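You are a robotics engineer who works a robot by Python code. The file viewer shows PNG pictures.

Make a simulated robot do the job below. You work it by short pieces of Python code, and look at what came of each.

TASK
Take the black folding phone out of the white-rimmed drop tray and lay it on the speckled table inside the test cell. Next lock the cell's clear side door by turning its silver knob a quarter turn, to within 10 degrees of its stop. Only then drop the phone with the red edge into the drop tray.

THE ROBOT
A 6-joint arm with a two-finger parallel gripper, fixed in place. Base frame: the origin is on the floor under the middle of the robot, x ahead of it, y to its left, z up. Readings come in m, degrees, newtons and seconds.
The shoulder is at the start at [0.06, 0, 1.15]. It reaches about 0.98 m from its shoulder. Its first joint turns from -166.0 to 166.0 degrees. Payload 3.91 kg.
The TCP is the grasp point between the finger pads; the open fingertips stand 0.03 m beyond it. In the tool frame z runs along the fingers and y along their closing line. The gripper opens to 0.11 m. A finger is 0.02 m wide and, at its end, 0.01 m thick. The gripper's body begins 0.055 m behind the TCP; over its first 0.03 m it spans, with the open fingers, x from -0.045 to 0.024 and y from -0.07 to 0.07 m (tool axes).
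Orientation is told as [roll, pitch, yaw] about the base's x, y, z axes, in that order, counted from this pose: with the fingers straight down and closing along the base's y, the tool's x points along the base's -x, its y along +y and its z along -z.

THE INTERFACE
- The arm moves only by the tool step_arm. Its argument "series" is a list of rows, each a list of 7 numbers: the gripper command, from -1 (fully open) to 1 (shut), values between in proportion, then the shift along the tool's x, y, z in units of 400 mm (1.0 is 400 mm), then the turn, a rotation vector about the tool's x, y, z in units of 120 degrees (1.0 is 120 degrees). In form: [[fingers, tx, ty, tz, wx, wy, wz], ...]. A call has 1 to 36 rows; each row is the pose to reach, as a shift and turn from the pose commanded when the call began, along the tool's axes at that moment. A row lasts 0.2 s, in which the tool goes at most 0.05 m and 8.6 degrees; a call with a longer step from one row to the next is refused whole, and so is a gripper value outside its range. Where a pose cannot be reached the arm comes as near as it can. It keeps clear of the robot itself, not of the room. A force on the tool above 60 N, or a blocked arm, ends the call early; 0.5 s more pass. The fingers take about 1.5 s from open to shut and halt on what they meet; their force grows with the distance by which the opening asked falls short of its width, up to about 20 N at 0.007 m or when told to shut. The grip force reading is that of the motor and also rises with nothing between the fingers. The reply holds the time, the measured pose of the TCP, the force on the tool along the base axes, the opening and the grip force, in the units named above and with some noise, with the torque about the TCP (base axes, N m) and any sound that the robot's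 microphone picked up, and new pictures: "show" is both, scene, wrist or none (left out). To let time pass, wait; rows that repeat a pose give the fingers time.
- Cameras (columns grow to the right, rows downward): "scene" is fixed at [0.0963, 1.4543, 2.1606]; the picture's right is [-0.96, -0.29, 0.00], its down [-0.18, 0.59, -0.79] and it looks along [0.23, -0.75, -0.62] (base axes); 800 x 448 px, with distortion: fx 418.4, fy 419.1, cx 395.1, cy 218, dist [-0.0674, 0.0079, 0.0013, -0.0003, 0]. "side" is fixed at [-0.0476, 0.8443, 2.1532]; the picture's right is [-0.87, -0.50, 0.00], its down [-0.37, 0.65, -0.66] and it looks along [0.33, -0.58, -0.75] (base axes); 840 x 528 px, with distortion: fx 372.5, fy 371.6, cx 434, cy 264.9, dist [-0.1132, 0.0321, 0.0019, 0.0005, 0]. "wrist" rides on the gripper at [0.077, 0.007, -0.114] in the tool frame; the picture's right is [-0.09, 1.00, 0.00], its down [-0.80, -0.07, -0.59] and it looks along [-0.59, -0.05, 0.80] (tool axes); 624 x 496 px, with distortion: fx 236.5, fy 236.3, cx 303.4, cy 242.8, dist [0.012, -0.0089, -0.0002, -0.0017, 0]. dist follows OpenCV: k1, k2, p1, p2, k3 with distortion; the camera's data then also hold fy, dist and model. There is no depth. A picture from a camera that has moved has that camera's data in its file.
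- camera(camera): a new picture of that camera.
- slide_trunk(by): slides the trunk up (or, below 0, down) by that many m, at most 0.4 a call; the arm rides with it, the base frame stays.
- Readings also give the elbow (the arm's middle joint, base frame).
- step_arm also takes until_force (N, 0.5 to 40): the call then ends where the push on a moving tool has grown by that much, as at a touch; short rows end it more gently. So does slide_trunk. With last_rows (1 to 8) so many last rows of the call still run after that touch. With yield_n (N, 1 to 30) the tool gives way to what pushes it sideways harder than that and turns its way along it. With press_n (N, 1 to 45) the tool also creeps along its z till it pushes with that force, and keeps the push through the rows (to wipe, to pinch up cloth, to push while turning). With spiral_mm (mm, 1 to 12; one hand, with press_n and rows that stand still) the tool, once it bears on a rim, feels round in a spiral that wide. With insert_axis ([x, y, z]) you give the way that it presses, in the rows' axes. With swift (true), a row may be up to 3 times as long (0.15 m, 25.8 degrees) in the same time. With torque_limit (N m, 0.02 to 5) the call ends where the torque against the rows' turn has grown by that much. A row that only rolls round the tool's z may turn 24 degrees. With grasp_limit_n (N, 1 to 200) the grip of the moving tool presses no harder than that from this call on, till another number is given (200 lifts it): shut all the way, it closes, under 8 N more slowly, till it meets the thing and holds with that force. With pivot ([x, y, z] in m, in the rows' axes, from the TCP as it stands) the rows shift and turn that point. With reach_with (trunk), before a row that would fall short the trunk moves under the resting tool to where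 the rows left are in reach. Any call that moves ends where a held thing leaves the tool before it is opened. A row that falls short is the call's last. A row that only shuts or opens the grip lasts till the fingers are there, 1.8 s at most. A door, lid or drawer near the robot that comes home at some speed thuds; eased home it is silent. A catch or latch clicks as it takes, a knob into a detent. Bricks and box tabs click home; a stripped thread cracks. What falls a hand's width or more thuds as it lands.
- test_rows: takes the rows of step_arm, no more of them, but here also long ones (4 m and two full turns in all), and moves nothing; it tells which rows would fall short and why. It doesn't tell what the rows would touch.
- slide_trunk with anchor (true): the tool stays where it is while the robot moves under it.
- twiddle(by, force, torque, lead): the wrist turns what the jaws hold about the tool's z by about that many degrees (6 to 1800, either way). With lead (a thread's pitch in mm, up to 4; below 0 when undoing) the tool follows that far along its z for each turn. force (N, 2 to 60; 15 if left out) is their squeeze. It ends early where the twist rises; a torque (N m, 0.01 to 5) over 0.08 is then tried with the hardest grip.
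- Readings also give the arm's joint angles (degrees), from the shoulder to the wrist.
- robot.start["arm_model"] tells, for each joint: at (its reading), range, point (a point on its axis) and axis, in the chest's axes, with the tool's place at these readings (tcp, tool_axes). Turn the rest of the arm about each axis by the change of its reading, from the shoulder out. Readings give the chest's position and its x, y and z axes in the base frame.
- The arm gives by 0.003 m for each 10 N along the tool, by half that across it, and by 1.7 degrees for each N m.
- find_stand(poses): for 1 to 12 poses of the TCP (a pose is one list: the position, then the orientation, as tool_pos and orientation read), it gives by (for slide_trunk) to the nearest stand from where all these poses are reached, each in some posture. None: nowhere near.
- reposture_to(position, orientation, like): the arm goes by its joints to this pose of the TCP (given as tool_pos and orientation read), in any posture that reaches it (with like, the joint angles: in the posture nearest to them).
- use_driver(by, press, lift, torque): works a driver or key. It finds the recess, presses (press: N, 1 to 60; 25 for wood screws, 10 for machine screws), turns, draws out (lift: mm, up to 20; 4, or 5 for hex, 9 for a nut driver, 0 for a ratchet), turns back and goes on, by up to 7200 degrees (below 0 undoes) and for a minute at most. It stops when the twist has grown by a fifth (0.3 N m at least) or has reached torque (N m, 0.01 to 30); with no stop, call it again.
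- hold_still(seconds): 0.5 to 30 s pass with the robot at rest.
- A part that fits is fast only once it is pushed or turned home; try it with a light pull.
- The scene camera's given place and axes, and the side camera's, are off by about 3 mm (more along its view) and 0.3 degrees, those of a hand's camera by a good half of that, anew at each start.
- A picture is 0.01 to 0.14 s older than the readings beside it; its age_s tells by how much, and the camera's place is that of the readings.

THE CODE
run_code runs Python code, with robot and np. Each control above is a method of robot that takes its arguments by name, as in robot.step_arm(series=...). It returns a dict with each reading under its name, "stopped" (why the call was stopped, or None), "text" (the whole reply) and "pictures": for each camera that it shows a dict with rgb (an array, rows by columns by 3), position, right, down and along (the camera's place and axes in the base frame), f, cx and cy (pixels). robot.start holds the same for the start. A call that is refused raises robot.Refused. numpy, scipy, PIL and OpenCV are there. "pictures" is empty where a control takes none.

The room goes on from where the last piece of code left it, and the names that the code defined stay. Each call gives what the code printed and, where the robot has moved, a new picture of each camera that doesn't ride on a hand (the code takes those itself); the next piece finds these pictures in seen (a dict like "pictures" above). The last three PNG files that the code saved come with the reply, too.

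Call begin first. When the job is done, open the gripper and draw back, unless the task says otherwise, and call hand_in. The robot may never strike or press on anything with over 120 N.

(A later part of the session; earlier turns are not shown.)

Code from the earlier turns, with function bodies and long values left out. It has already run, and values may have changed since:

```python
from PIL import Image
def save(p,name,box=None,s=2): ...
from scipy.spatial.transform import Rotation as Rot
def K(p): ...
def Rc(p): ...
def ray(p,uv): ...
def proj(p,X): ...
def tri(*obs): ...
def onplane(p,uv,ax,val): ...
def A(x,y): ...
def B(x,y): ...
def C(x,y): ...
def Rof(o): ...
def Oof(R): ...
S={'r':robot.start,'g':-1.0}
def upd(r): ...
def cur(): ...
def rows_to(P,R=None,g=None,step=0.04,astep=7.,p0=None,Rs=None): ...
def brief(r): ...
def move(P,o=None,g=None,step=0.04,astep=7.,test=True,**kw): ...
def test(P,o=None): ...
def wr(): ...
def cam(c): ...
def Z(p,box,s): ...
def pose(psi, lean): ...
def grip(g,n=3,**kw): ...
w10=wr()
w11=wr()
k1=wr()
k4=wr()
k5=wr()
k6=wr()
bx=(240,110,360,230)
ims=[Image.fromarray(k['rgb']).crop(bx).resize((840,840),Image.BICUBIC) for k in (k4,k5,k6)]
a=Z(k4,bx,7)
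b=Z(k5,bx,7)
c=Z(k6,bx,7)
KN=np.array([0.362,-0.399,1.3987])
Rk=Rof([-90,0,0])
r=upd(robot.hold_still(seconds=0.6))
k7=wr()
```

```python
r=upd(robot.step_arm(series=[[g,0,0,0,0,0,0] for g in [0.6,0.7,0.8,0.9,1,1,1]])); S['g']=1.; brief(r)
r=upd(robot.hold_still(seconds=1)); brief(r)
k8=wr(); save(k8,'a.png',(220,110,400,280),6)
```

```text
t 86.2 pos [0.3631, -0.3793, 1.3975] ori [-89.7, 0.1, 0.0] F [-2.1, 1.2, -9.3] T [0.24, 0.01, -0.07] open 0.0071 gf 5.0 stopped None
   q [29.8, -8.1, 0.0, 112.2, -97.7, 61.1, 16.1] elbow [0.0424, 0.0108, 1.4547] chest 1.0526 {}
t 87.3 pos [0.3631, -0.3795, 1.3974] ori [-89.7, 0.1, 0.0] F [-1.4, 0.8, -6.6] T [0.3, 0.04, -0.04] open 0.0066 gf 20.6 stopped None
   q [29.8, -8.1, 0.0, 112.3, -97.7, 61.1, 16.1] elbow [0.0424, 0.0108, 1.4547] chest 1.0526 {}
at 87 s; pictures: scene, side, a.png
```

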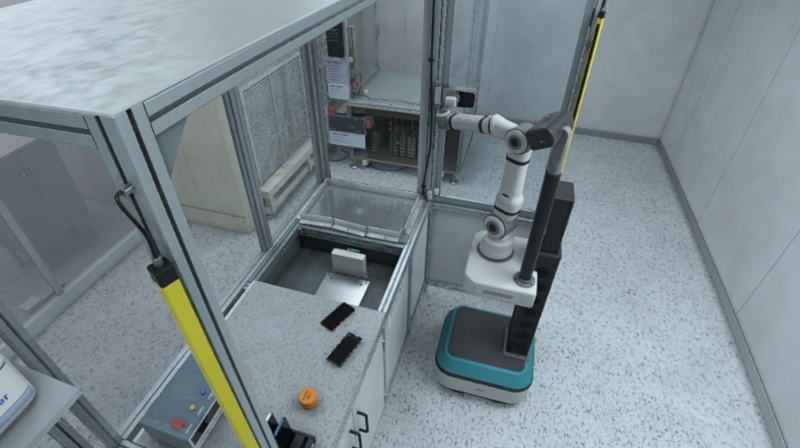

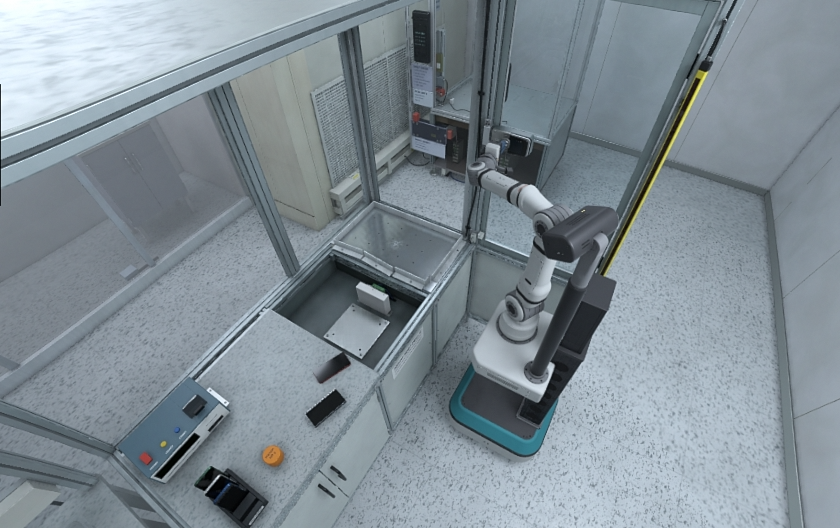

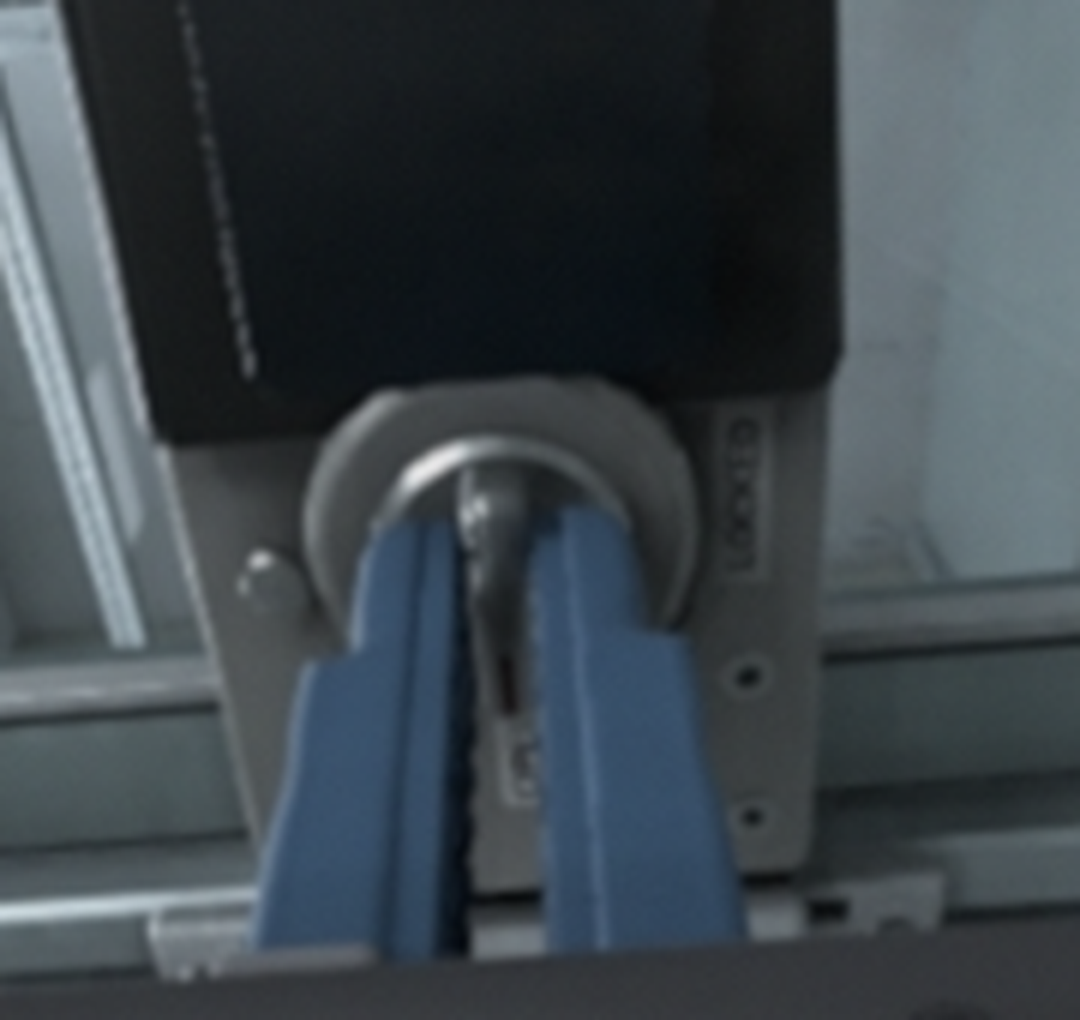

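```python
def rel(d=(0,0,0),w=(0,0,0),n=1,hold=0,**kw):
    rows=[[S['g']]+list(np.array(d)*k/n/0.4)+list(np.array(w)*k/n/120) for k in range(1,n+1)]
    rows+= [rows[-1]]*hold
    r=upd(robot.step_arm(series=rows,**kw)); brief(r); return r
def ang():
    p,R=cur(); return round(float(Rot.from_matrix(Rk.T@R).as_rotvec(degrees=True)[2]),1)
r=rel((0,0.0009,0),n=1,hold=3)
r=rel(w=(0,0,-25),n=10,torque_limit=0.3); print(ang()); print(r['text'])
k9=wr(); save(k9,'a.png',(220,110,400,280),6)
```

```text
t 88.1 pos [0.363, -0.3791, 1.3973] ori [-89.8, 0.1, 0.0] F [-0.9, -0.1, -3.2] T [0.17, 0.06, 0.0] open 0.0066 gf 20.2 stopped None
   q [29.8, -8.1, 0.0, 112.4, -97.8, 61.1, 16.3] elbow [0.0424, 0.0108, 1.4547] chest 1.0527 {}
t 90.6 pos [0.3649, -0.3815, 1.3973] ori [-89.7, 24.7, -0.1] F [-4.5, 0.9, -5.0] T [0.15, -0.01, -0.08] open 0.0066 gf 19.8 stopped None
   q [29.8, -7.9, 0.0, 112.2, -97.7, 61.3, -8.5] elbow [0.0456, 0.0092, 1.4559] chest 1.0526 {}
-24.7
t: 90.6
tool_pos: [0.3649, -0.3815, 1.3973]
orientation: [-89.7, 24.7, -0.1]
ft_force: [-4.5, 0.9, -5.0]
torque: [0.15, -0.01, -0.08]
opening: 0.0066
grip_force: 19.8
joint angles: [29.8, -7.9, 0.0, 112.2, -97.7, 61.3, -8.5]
elbow: [0.0456, 0.0092, 1.4559]
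joints allow a turn about the tool's z of: [180.0, -160.0]
trunk travel left (down, up): [-0.477, 0.133]
chest position: [0.0002, -0.0014, 1.0526]
chest axes: [[1.0, 0.0, 0.0], [0.0, 1.0, 0.0005], [0.0, -0.0005, 1.0]]
at 91 s; pictures: scene, side, a.png
```

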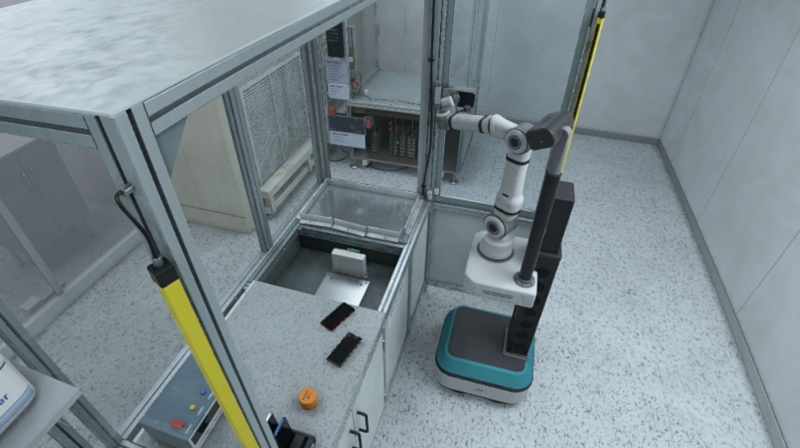

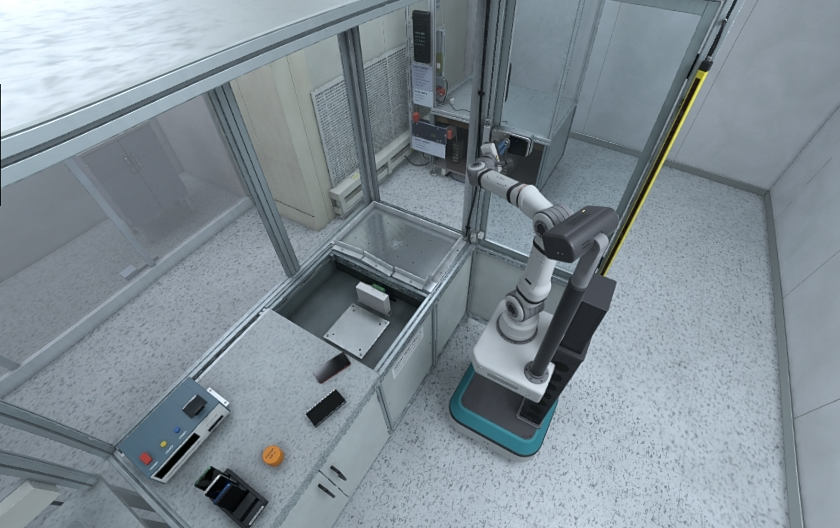

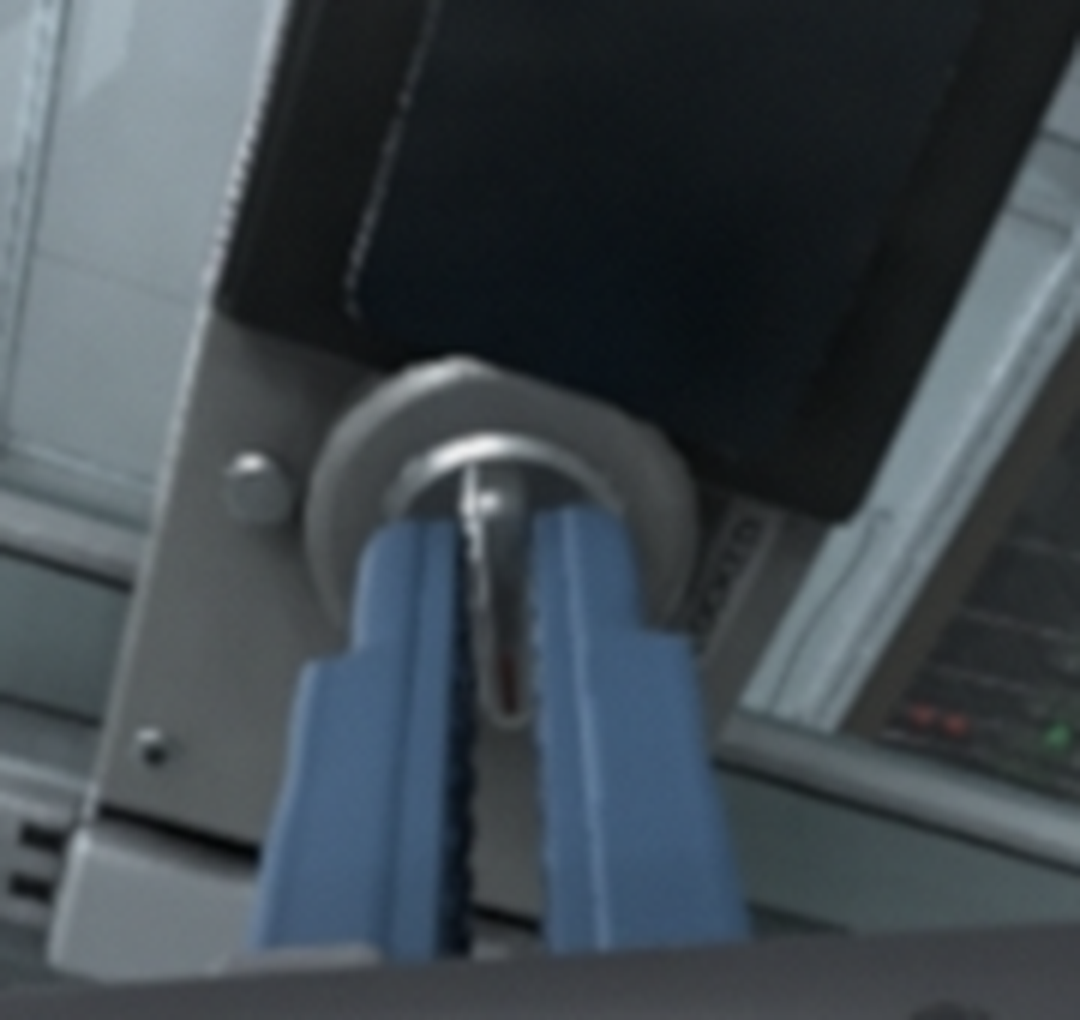

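```python
def relieve():
    r=upd(robot.hold_still(seconds=0.5)); F=np.array(r['ft_force']); p,R=cur()
    d=R.T@F*0.00017; d[2]=0
    if np.linalg.norm(d)>0.0004: rel(d,n=1,hold=2)
for tgt in [-50,-72]:
    relieve()
    da=tgt-ang()
    r=rel(w=(0,0,da),n=int(abs(da)/2.5)+1,torque_limit=0.3); print(ang())
    if r['stopped']: break
relieve()
print(S['r']['text'])
k9=wr(); save(k9,'a.png',(220,110,400,280),6)
```

```text
t 91.7 pos [0.3639, -0.3784, 1.3983] ori [-89.7, 24.7, 0.0] F [-1.0, 0.1, -3.1] T [0.17, -0.02, -0.06] open 0.0066 gf 19.8 stopped None
   q [29.8, -8.0, 0.0, 112.3, -97.8, 61.3, -8.4] elbow [0.0456, 0.0079, 1.4545] chest 1.0527 {}
t 94.4 pos [0.3634, -0.3783, 1.3978] ori [-89.9, 50.0, 0.1] F [-0.7, -0.6, 0.3] T [0.09, 0.0, 0.0] open 0.0066 gf 19.8 stopped None
   q [29.9, -8.1, 0.0, 112.6, -98.2, 61.0, -33.4] elbow [0.0456, 0.0079, 1.4545] chest 1.0527 {}
-50.0
t 97.1 pos [0.3631, -0.3786, 1.3964] ori [-89.5, 72.4, 0.5] F [-2.3, -0.7, -0.9] T [0.11, -0.02, -0.15] open 0.0066 gf 19.8 stopped None
   q [29.8, -8.2, 0.0, 112.7, -98.1, 61.1, -55.8] elbow [0.042, 0.0094, 1.4547] chest 1.0526 {}
-72.4
t 98.3 pos [0.363, -0.3786, 1.3964] ori [-89.6, 72.3, 0.6] F [0.4, 0.2, -0.2] T [0.27, 0.02, -0.09] open 0.0066 gf 19.6 stopped None
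   q [29.9, -8.3, 0.0, 112.8, -98.1, 60.9, -55.7] elbow [0.0427, 0.008, 1.4537] chest 1.0527 {}
t: 98.3
tool_pos: [0.363, -0.3786, 1.3964]
orientation: [-89.6, 72.3, 0.6]
ft_force: [0.4, 0.2, -0.2]
mean force: [-0.16, -0.18, -1.29]
torque: [0.27, 0.02, -0.09]
opening: 0.0066
grip_force: 19.6
joint angles: [29.9, -8.3, 0.0, 112.8, -98.1, 60.9, -55.7]
elbow: [0.0427, 0.008, 1.4537]
joints allow a turn about the tool's z of: [220.0, -110.0]
trunk travel left (down, up): [-0.477, 0.133]
chest position: [0.0004, -0.0012, 1.0527]
chest axes: [[1.0, 0.0, -0.0002], [0.0, 1.0, 0.0004], [0.0002, -0.0004, 1.0]]
at 98 s; pictures: scene, side, a.png
```

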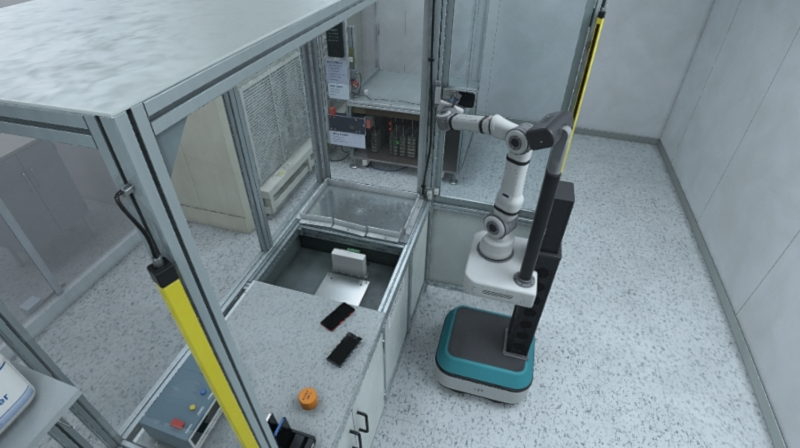

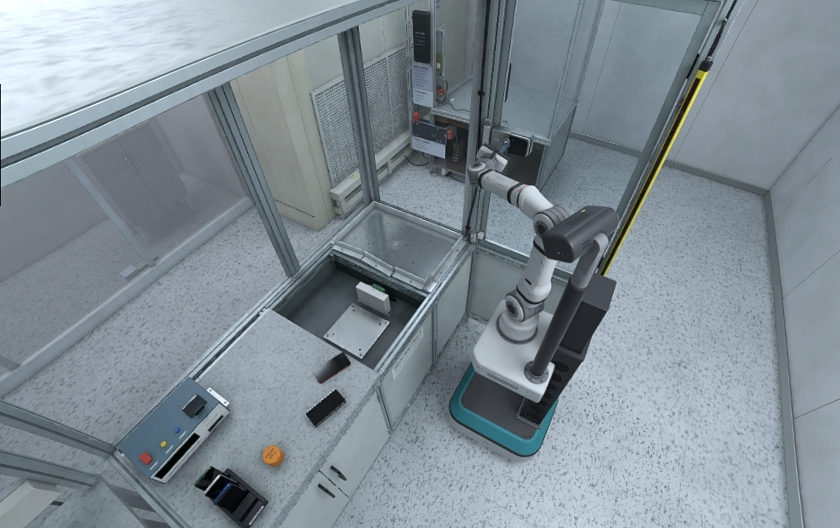

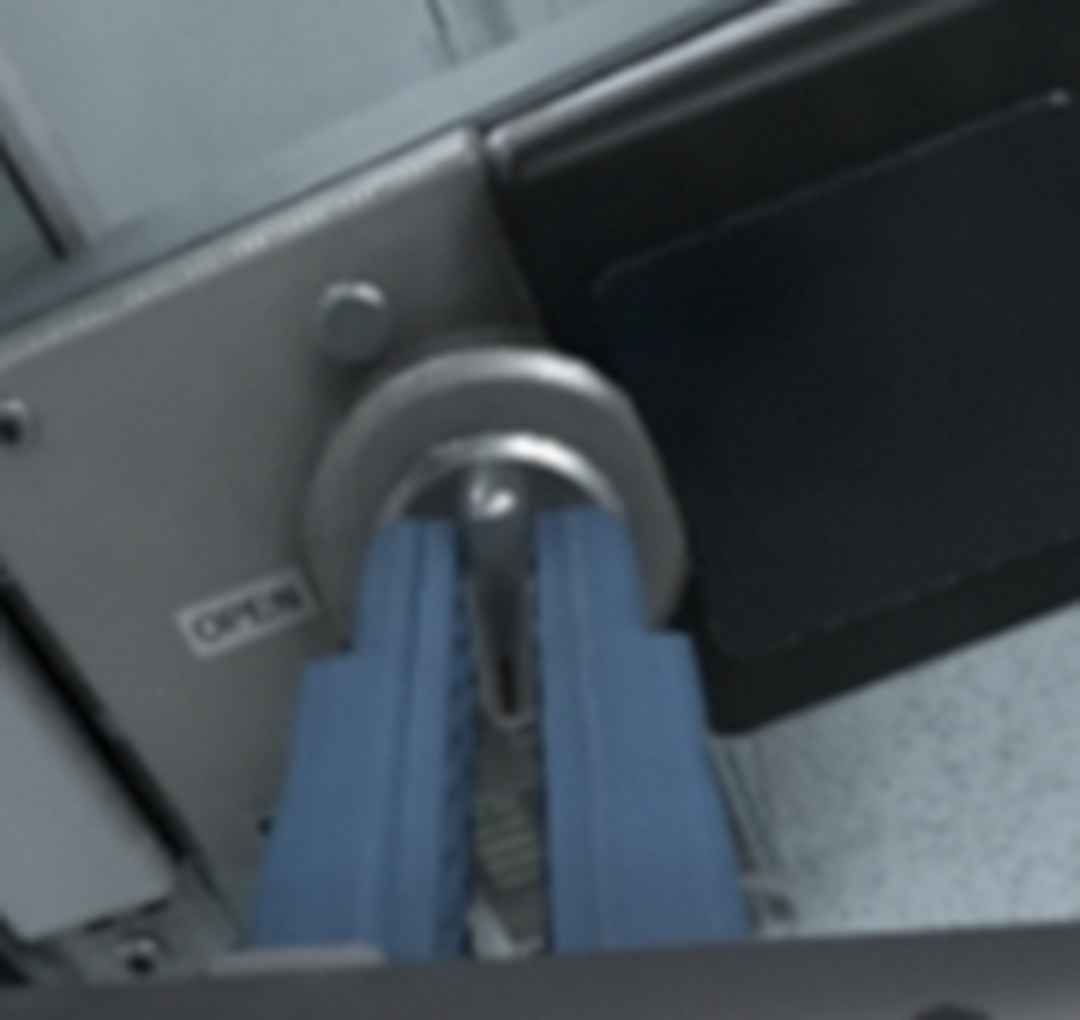

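```python
r=rel(w=(0,0,-24),n=24,torque_limit=0.18); print(ang()); print(r['text'])
r=upd(robot.hold_still(seconds=0.6)); brief(r); print(ang())
k9=wr(); save(k9,'a.png',(220,110,400,280),6)
```

```text
t 102.6 pos [0.3628, -0.379, 1.3964] ori [21.5, 89.9, 111.6] F [0.2, -0.3, 0.1] T [-0.07, -0.03, 0.03] open 0.0066 gf 20.1 stopped stopped in row 20: the torque grew by the amount asked; the commanded pose is now the measured one
   q [29.9, -8.1, 0.0, 112.7, -98.1, 61.2, -73.4] elbow [0.0443, 0.0073, 1.4549] chest 1.0527 {'heard': 'click'}
-90.0
t: 102.6
tool_pos: [0.3628, -0.379, 1.3964]
orientation: [21.5, 89.9, 111.6]
ft_force: [0.2, -0.3, 0.1]
torque: [-0.07, -0.03, 0.03]
opening: 0.0066
grip_force: 20.1
joint angles: [29.9, -8.1, 0.0, 112.7, -98.1, 61.2, -73.4]
elbow: [0.0443, 0.0073, 1.4549]
joints allow a turn about the tool's z of: [240.0, -90.0]
trunk travel left (down, up): [-0.477, 0.133]
chest position: [0.0002, -0.0009, 1.0527]
chest axes: [[1.0, 0.0, 0.0], [0.0, 1.0, 0.0], [0.0, 0.0, 1.0]]
heard: click
stopped in row 20: the torque grew by the amount asked; the commanded pose is now the measured one
t 103.2 pos [0.3628, -0.3789, 1.3964] ori [15.9, 89.9, 105.8] F [-0.2, 1.1, 0.6] T [0.05, -0.01, -0.02] open 0.0066 gf 19.6 stopped None
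   q [29.9, -8.1, 0.0, 112.7, -98.1, 61.1, -73.4] elbow [0.0443, 0.0073, 1.4549] chest 1.0527 {}
-90.0
at 103 s; pictures: scene, side, a.png
```

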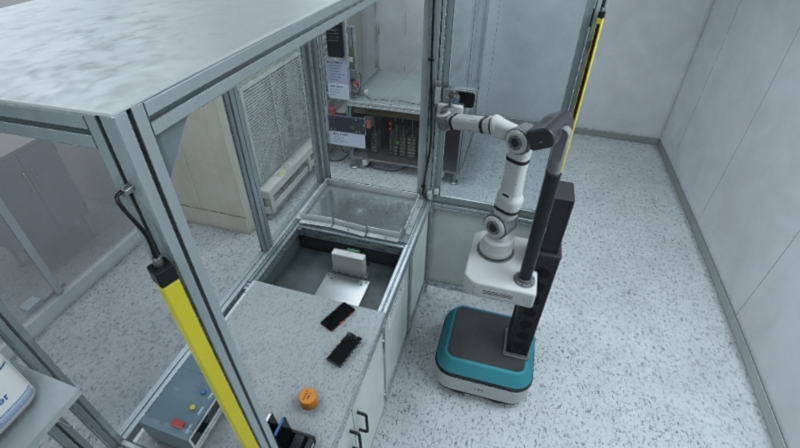

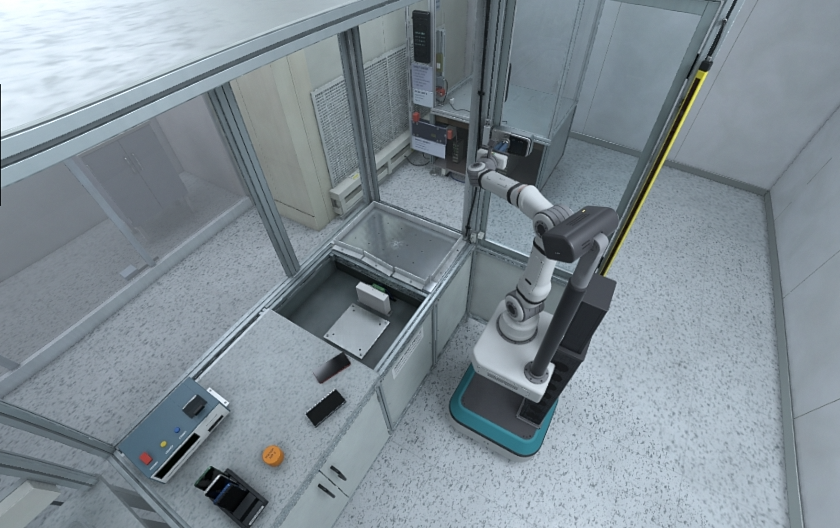

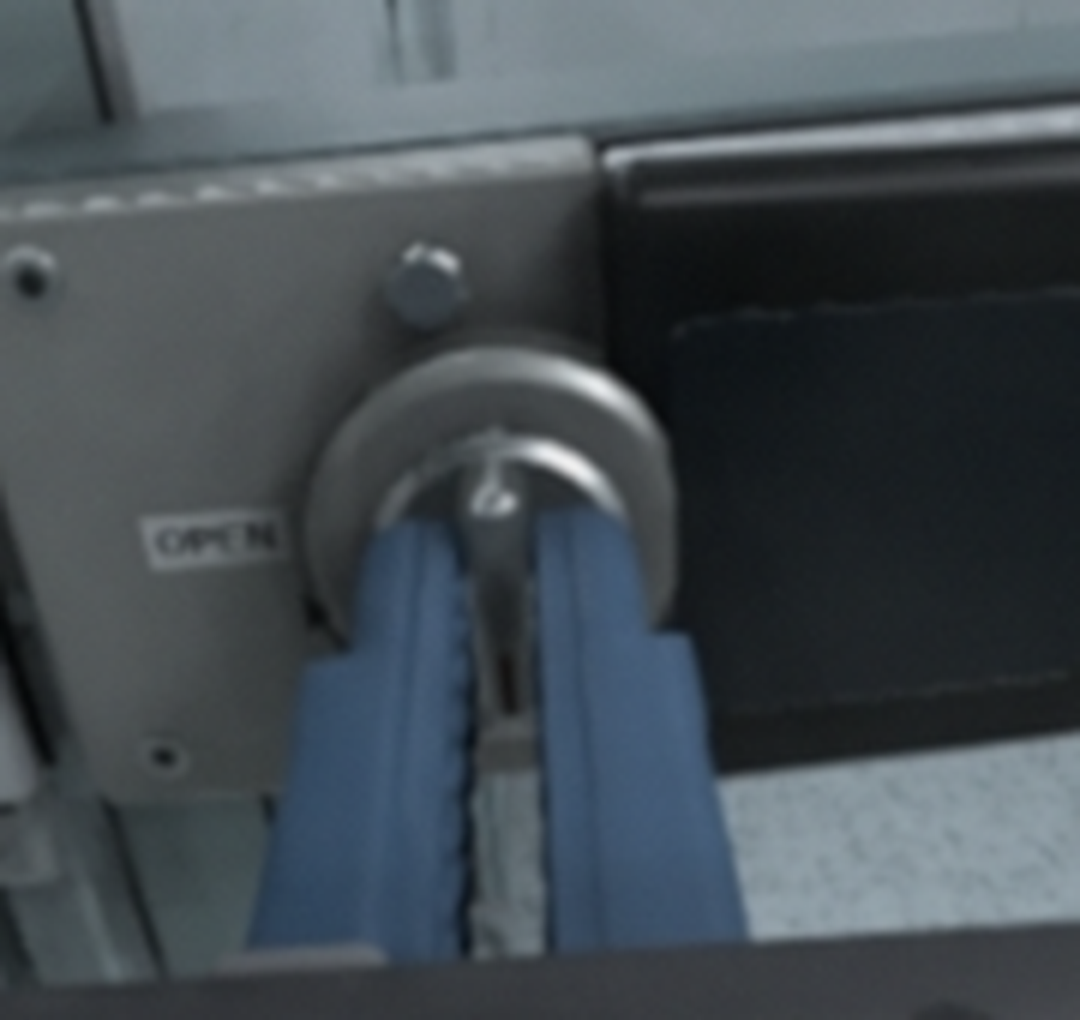

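```python
r=grip(0.45,n=4)
r=rel((0,0,-0.035),n=5)
k10=wr(); save(k10,'a.png',(160,60,440,260),5)
print(r['text'])
```

```text
t 105.2 pos [0.3624, -0.3799, 1.3953] ori [18.8, 89.9, 108.7] F [0.5, 0.4, 0.0] T [0.02, -0.01, -0.01] open 0.0297 gf 0.0 stopped None
   q [29.9, -8.1, 0.0, 112.8, -98.2, 61.2, -73.2] elbow [0.0443, 0.0073, 1.4549] chest 1.0527 {}
t 106.6 pos [0.3623, -0.3429, 1.395] ori [19.4, 89.8, 109.3] F [-0.3, 0.1, 0.2] T [-0.01, 0.02, -0.03] open 0.0297 gf 0.1 stopped None
   q [24.6, -10.4, 0.0, 115.0, -96.4, 66.2, -74.1] elbow [0.0282, 0.0118, 1.4527] chest 1.0527 {}
t: 106.6
tool_pos: [0.3623, -0.3429, 1.395]
orientation: [19.4, 89.8, 109.3]
ft_force: [-0.3, 0.1, 0.2]
torque: [-0.01, 0.02, -0.03]
opening: 0.0297
grip_force: 0.1
joint angles: [24.6, -10.4, 0.0, 115.0, -96.4, 66.2, -74.1]
elbow: [0.0282, 0.0118, 1.4527]
joints allow a turn about the tool's z of: [240.0, -90.0]
trunk travel left (down, up): [-0.477, 0.133]
chest position: [0.0002, -0.0008, 1.0527]
chest axes: [[1.0, 0.0, 0.0], [0.0, 1.0, -0.0001], [0.0, 0.0001, 1.0]]
at 107 s; pictures: scene, side, a.png
```

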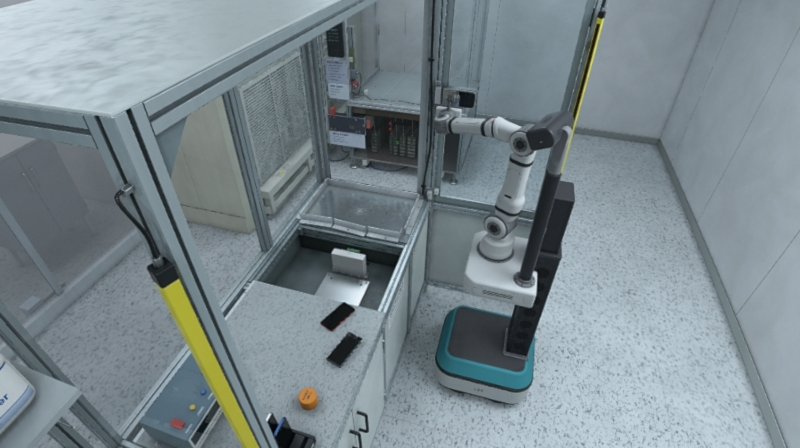

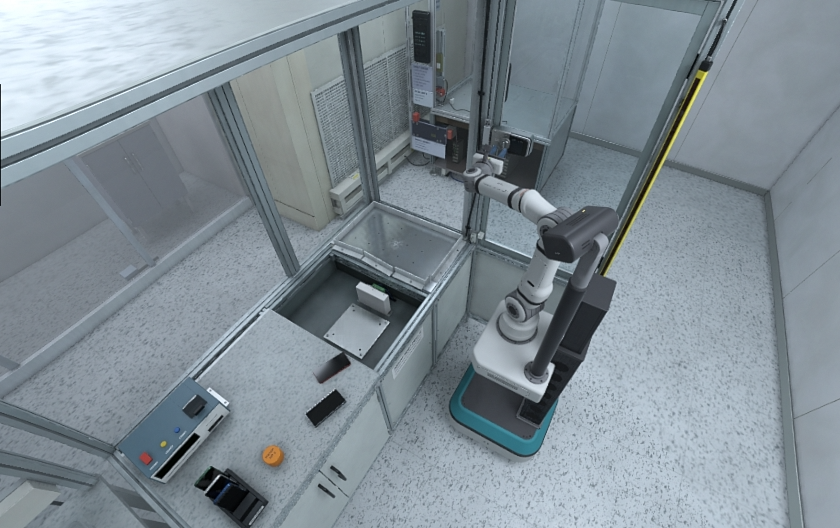

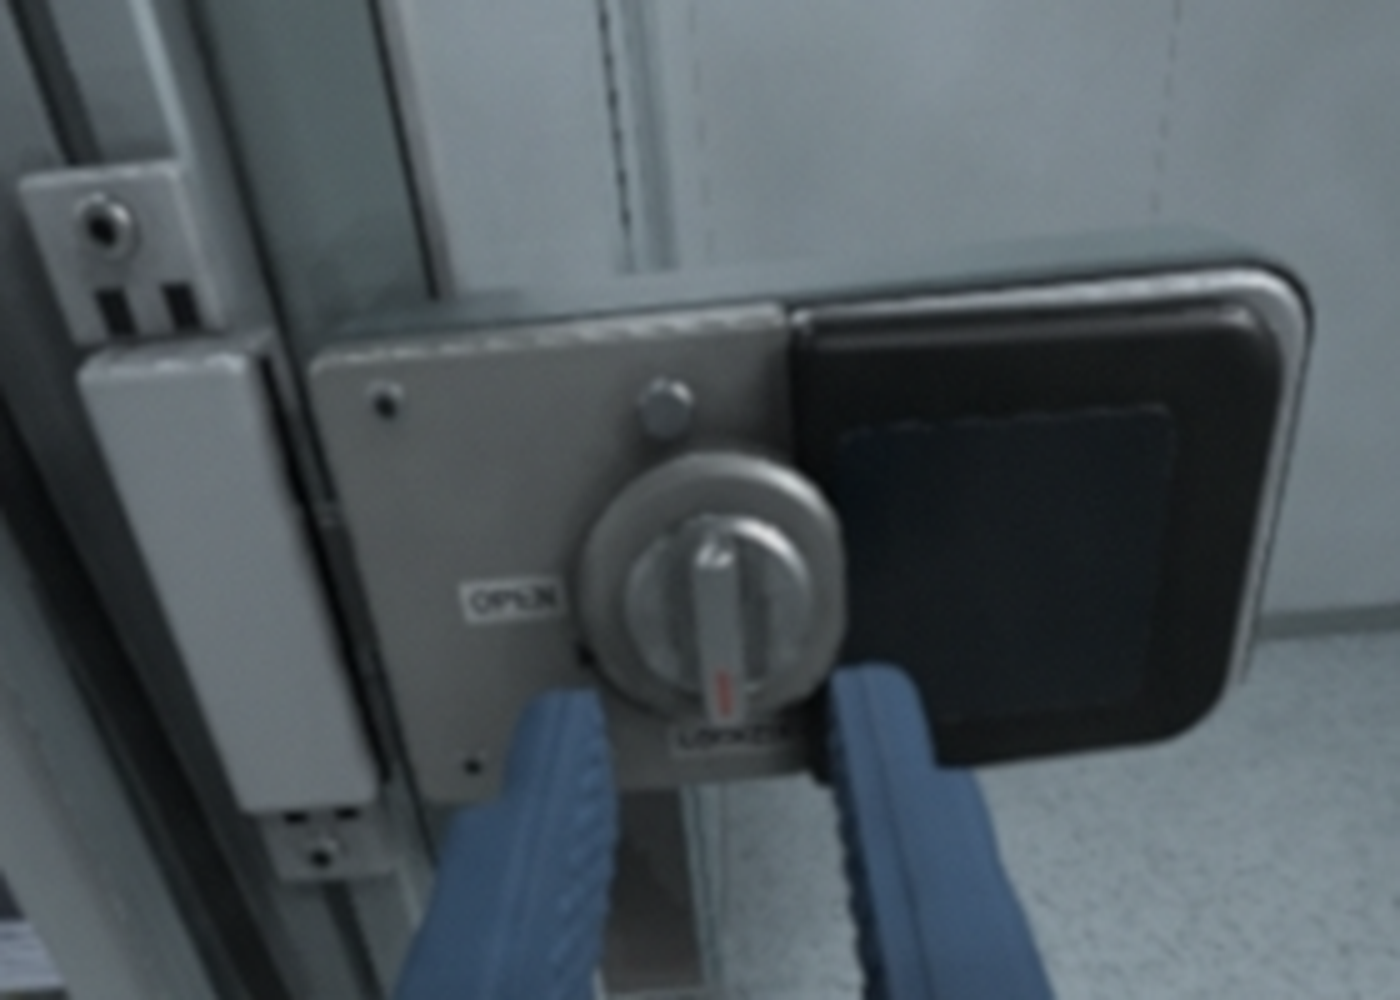

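```python
a=Z(k10,(160,60),5)
p1=onplane(*a(714,565),1,-0.399); p2=onplane(*a(727,716),1,-0.399); print(p1,p2,np.degrees(np.arctan2(p2[0]-p1[0],p1[2]-p2[2])))
print('sign',tri(A(443,420),B(590,435)),tri(A(412,215),B(578,230)),tri(A(398,333),B(558,350)))
r=move([0.40,-0.22,1.38],[-90,90,0],g=-1,step=0.03)
test([0.66,-0.22,1.30],[0,-80,-40])
```

```text
[ 0.3618 -0.399   1.4102] [ 0.3619 -0.399   1.3854] 0.23103011689545103
sign (array([ 1.6214, -1.9313,  0.2588]), [0.0081, 0.0081]) (array([ 1.703 , -2.0086,  0.8899]), [0.0023, 0.0023]) (array([ 1.7719, -1.9827,  0.5082]), [0.0051, 0.0051])
t 108.1 pos [0.3999, -0.2204, 1.3805] ori [73.2, 89.9, 163.3] F [-0.2, 0.7, 0.4] T [-0.04, -0.01, -0.03] open 0.1099 gf 0.1 stopped None
   q [2.6, -8.9, 0.0, 116.0, -90.8, 87.5, -72.9] elbow [0.0369, 0.0019, 1.4517] chest 1.0527 {}
every row is in reach
at 108 s; pictures: scene, side
```

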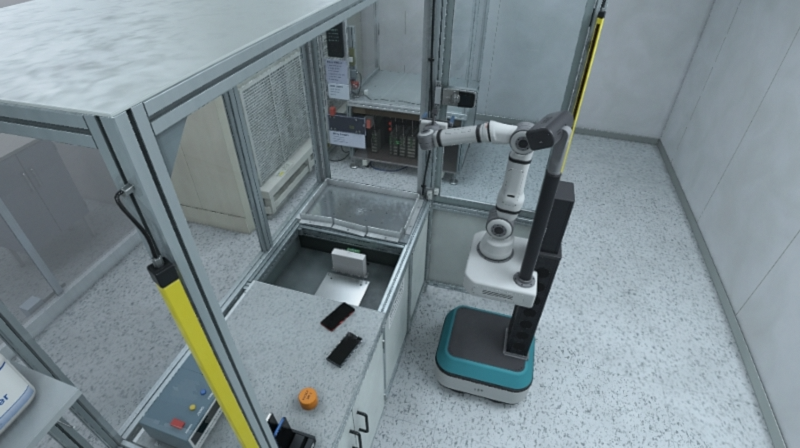

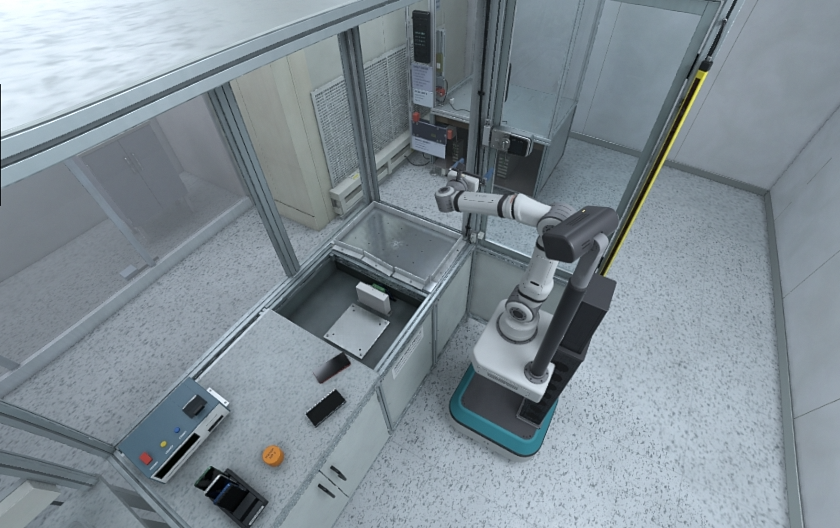

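```python
a=Z(w11,(112,0),3.5); b=Z(w10,(112,0),3.5)
for uv in [(786,410),(575,545),(797,820)]: print(onplane(*a(*uv),2,0.807))
for uv in [(228,546),(449,549)]: print(onplane(*b(*uv),2,0.807))
r=move([0.52,0.12,1.15],[0,-10,0],step=0.03,astep=6)
Rr=Rof(pose(70,15))
test([0.617,0.462,0.90],Rr)
r=move([0.617,0.462,0.90],Rr,step=0.03)
w12=wr(); save(w12,'a.png',(112,0,512,280),3.5)
```

```text
[0.5712 0.4341 0.807 ]
[0.6299 0.4101 0.807 ]
[0.6824 0.5362 0.807 ]
[0.6808 0.5392 0.807 ]
[0.6218 0.5623 0.807 ]
t 113.0 pos [0.5203, 0.1185, 1.1494] ori [-0.4, -10.2, 0.0] F [-0.3, 0.1, 0.0] T [-0.01, 0.02, 0.03] open 0.1099 gf 0.1 stopped None
   q [-15.7, 6.3, 0.0, 104.3, -3.5, 59.7, 17.2] elbow [0.1378, 0.0237, 1.4473] chest 1.0527 {}
every row is in reach
t 116.4 pos [0.617, 0.4635, 0.9017] ori [0.3, -15.1, 70.1] F [-0.8, 0.4, 0.9] T [0.02, 0.03, 0.02] open 0.1099 gf 0.1 stopped None
   q [-37.5, 53.4, 0.0, 68.0, 11.6, 46.6, -39.8] elbow [0.3298, 0.2085, 1.2597] chest 1.0527 {}
at 116 s; pictures: scene, side, a.png
```

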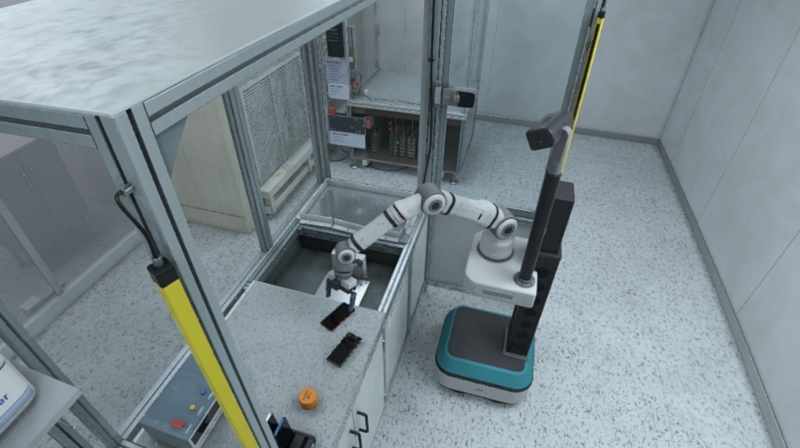

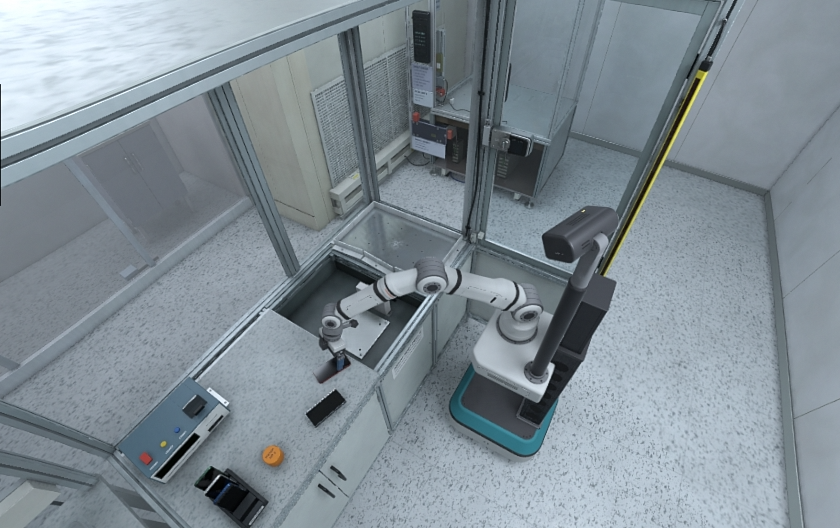

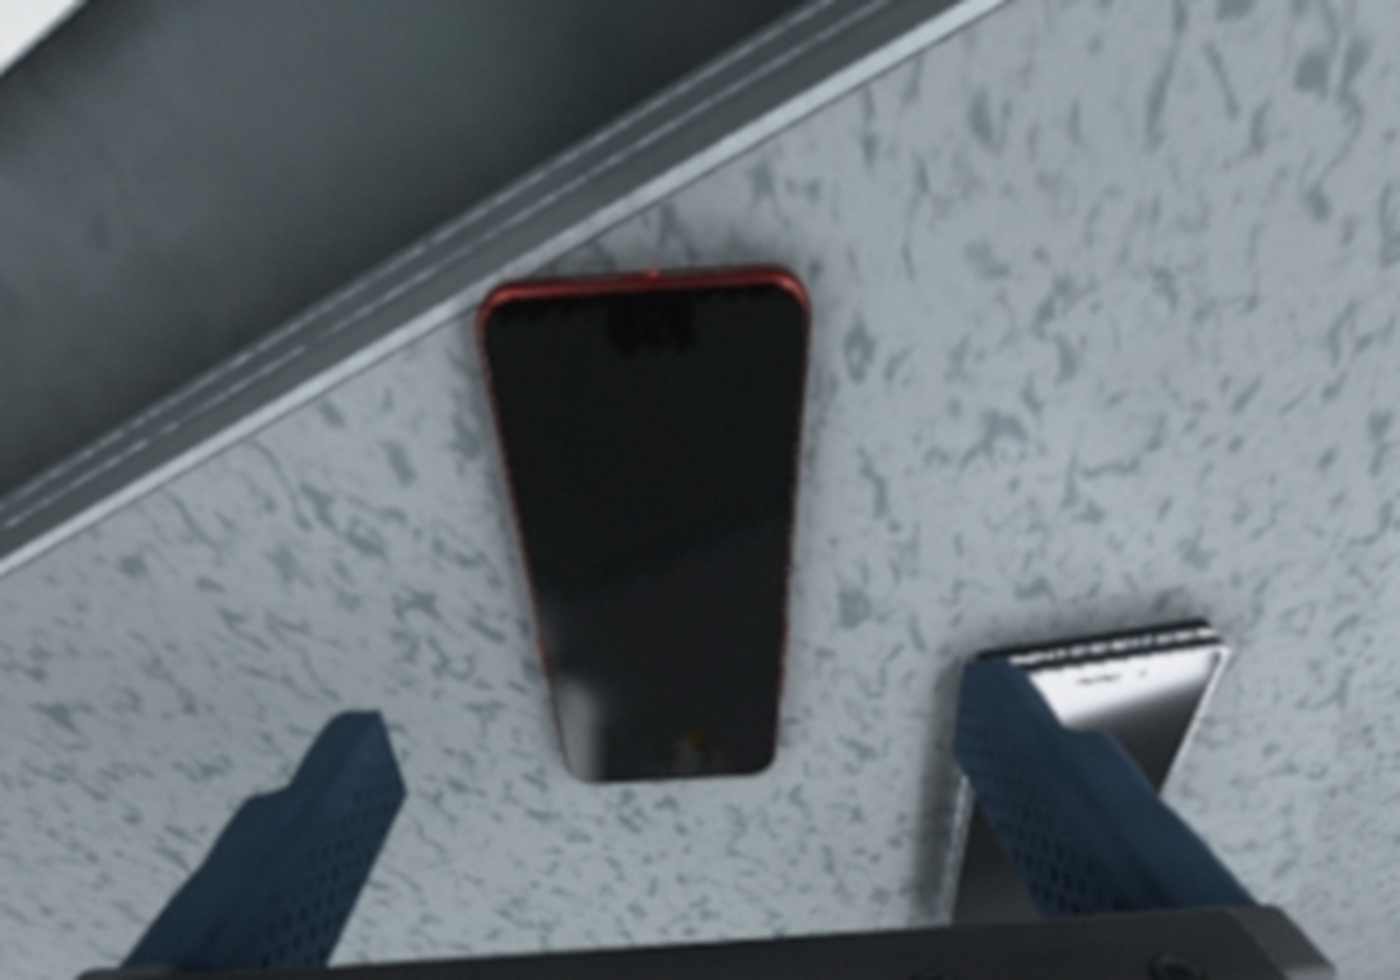

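```python
a=Z(w12,(112,0),3.5)
Cr=np.array([onplane(*a(*uv),2,0.806) for uv in [(473,296),(812,280),(773,773),(568,785)]])
print(Cr,Cr.mean(0),[np.linalg.norm(Cr[i]-Cr[i-1]) for i in range(4)])
dv=(Cr[2]+Cr[3]-Cr[0]-Cr[1]); psi=np.degrees(np.arctan2(dv[1],dv[0])); print(psi)
for lean in [6,8,10,12,15]:
    Rr=Rof(pose(psi,lean)); P=np.array([*Cr.mean(0)[:2],0.803])-0.027*Rr[:,2]
    print(lean,P); test(P,Rr)
```

```text
[[0.6302 0.4082 0.806 ]
 [0.5693 0.4337 0.806 ]
 [0.6217 0.5613 0.806 ]
 [0.6841 0.5368 0.806 ]] [0.626325 0.485    0.806   ] [np.float64(0.1394387679234151), np.float64(0.06602317774842402), np.float64(0.13794027693172148), np.float64(0.06703737763367537)]
67.46593803542606
6 [0.62524341 0.48239321 0.82985209]
every row is in reach
8 [0.62488494 0.48152922 0.82973724]
every row is in reach
10 [0.62452821 0.48066946 0.82958981]
every row is in reach
12 [0.62417368 0.47981497 0.82940999]
every row is in reach
15 [0.62364693 0.47854542 0.82908   ]
every row is in reach
at 116 s; pictures: scene, side
```

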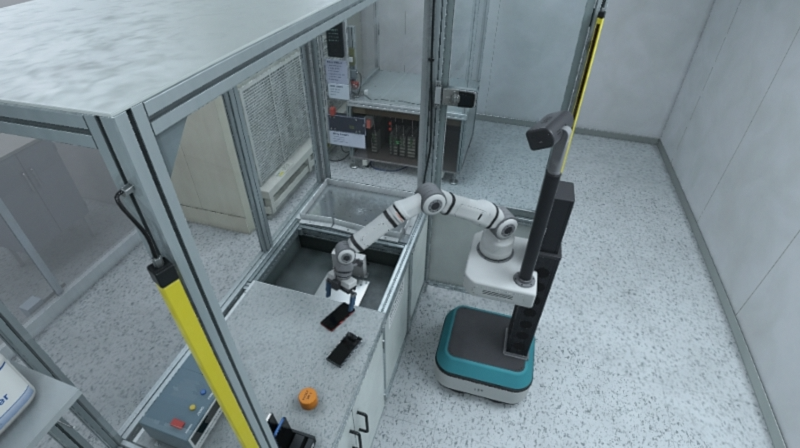

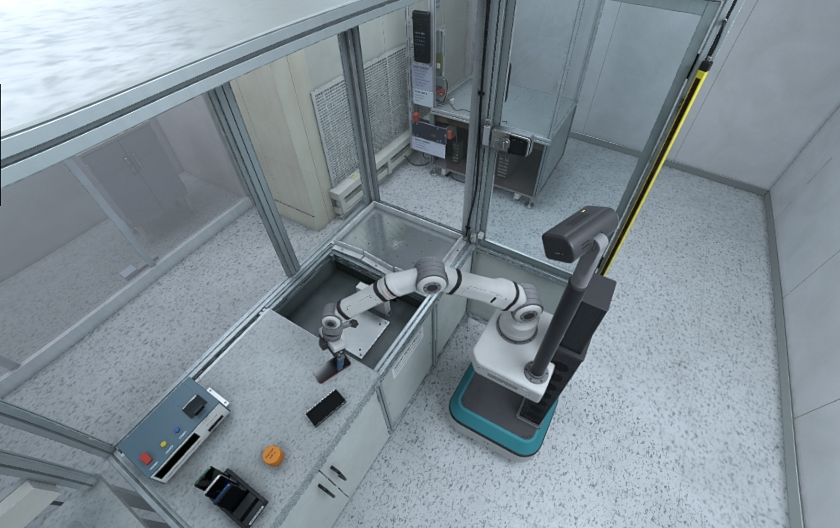

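```python
Rr=Rof(pose(psi,6)); Pr=np.array([*Cr.mean(0)[:2],0.803])-0.027*Rr[:,2]
test(Pr+[0,0,0.04],Rr)
r=move(Pr+[0,0,0.04],Rr,g=-0.75,step=0.012)
r=move(Pr+[0,0,0.016],Rr,step=0.008)
r=move(Pr+[0,0,-0.006],Rr,step=0.002,until_force=3)
r=upd(robot.hold_still(seconds=0.6)); brief(r)
w13=wr(); save(w13,'a.png',(112,0,512,280),3.5)
```

```text
every row is in reach
t 117.6 pos [0.6244, 0.4835, 0.8695] ori [0.1, -6.3, 67.3] F [-0.7, 1.2, -0.5] T [-0.02, 0.0, -0.06] open 0.0958 gf 0.1 stopped None
   q [-39.7, 63.0, 0.0, 52.7, 3.5, 58.8, -29.3] elbow [0.3471, 0.2401, 1.2005] chest 1.0527 {}
t 118.5 pos [0.6266, 0.4816, 0.8468] ori [-0.2, -5.9, 67.4] F [0.2, -0.4, -0.2] T [0.01, -0.02, 0.02] open 0.0958 gf 0.1 stopped None
   q [-39.7, 64.9, 0.0, 52.6, 3.0, 57.2, -29.2] elbow [0.3494, 0.2407, 1.1886] chest 1.0527 {}
t 121.1 pos [0.6263, 0.4813, 0.8304] ori [-0.2, -5.9, 67.4] F [0.5, 0.5, 0.9] T [0.01, 0.08, -0.03] open 0.0958 gf 0.1 stopped stopped in row 11: the force on the tool changed by as much as was asked; the commanded pose now lies on the row's line, as far along as the tool got
   q [-39.7, 66.1, 0.0, 52.7, 3.1, 56.0, -29.3] elbow [0.3541, 0.2411, 1.1799] chest 1.0526 {}
t 121.7 pos [0.6263, 0.4814, 0.8304] ori [-0.3, -5.8, 67.3] F [-0.4, 0.0, 0.0] T [0.01, 0.07, 0.0] open 0.0958 gf 0.1 stopped None
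   q [-39.7, 66.1, 0.0, 52.7, 3.1, 56.0, -29.2] elbow [0.3538, 0.2449, 1.1814] chest 1.0527 {}
at 122 s; pictures: scene, side, a.png
```

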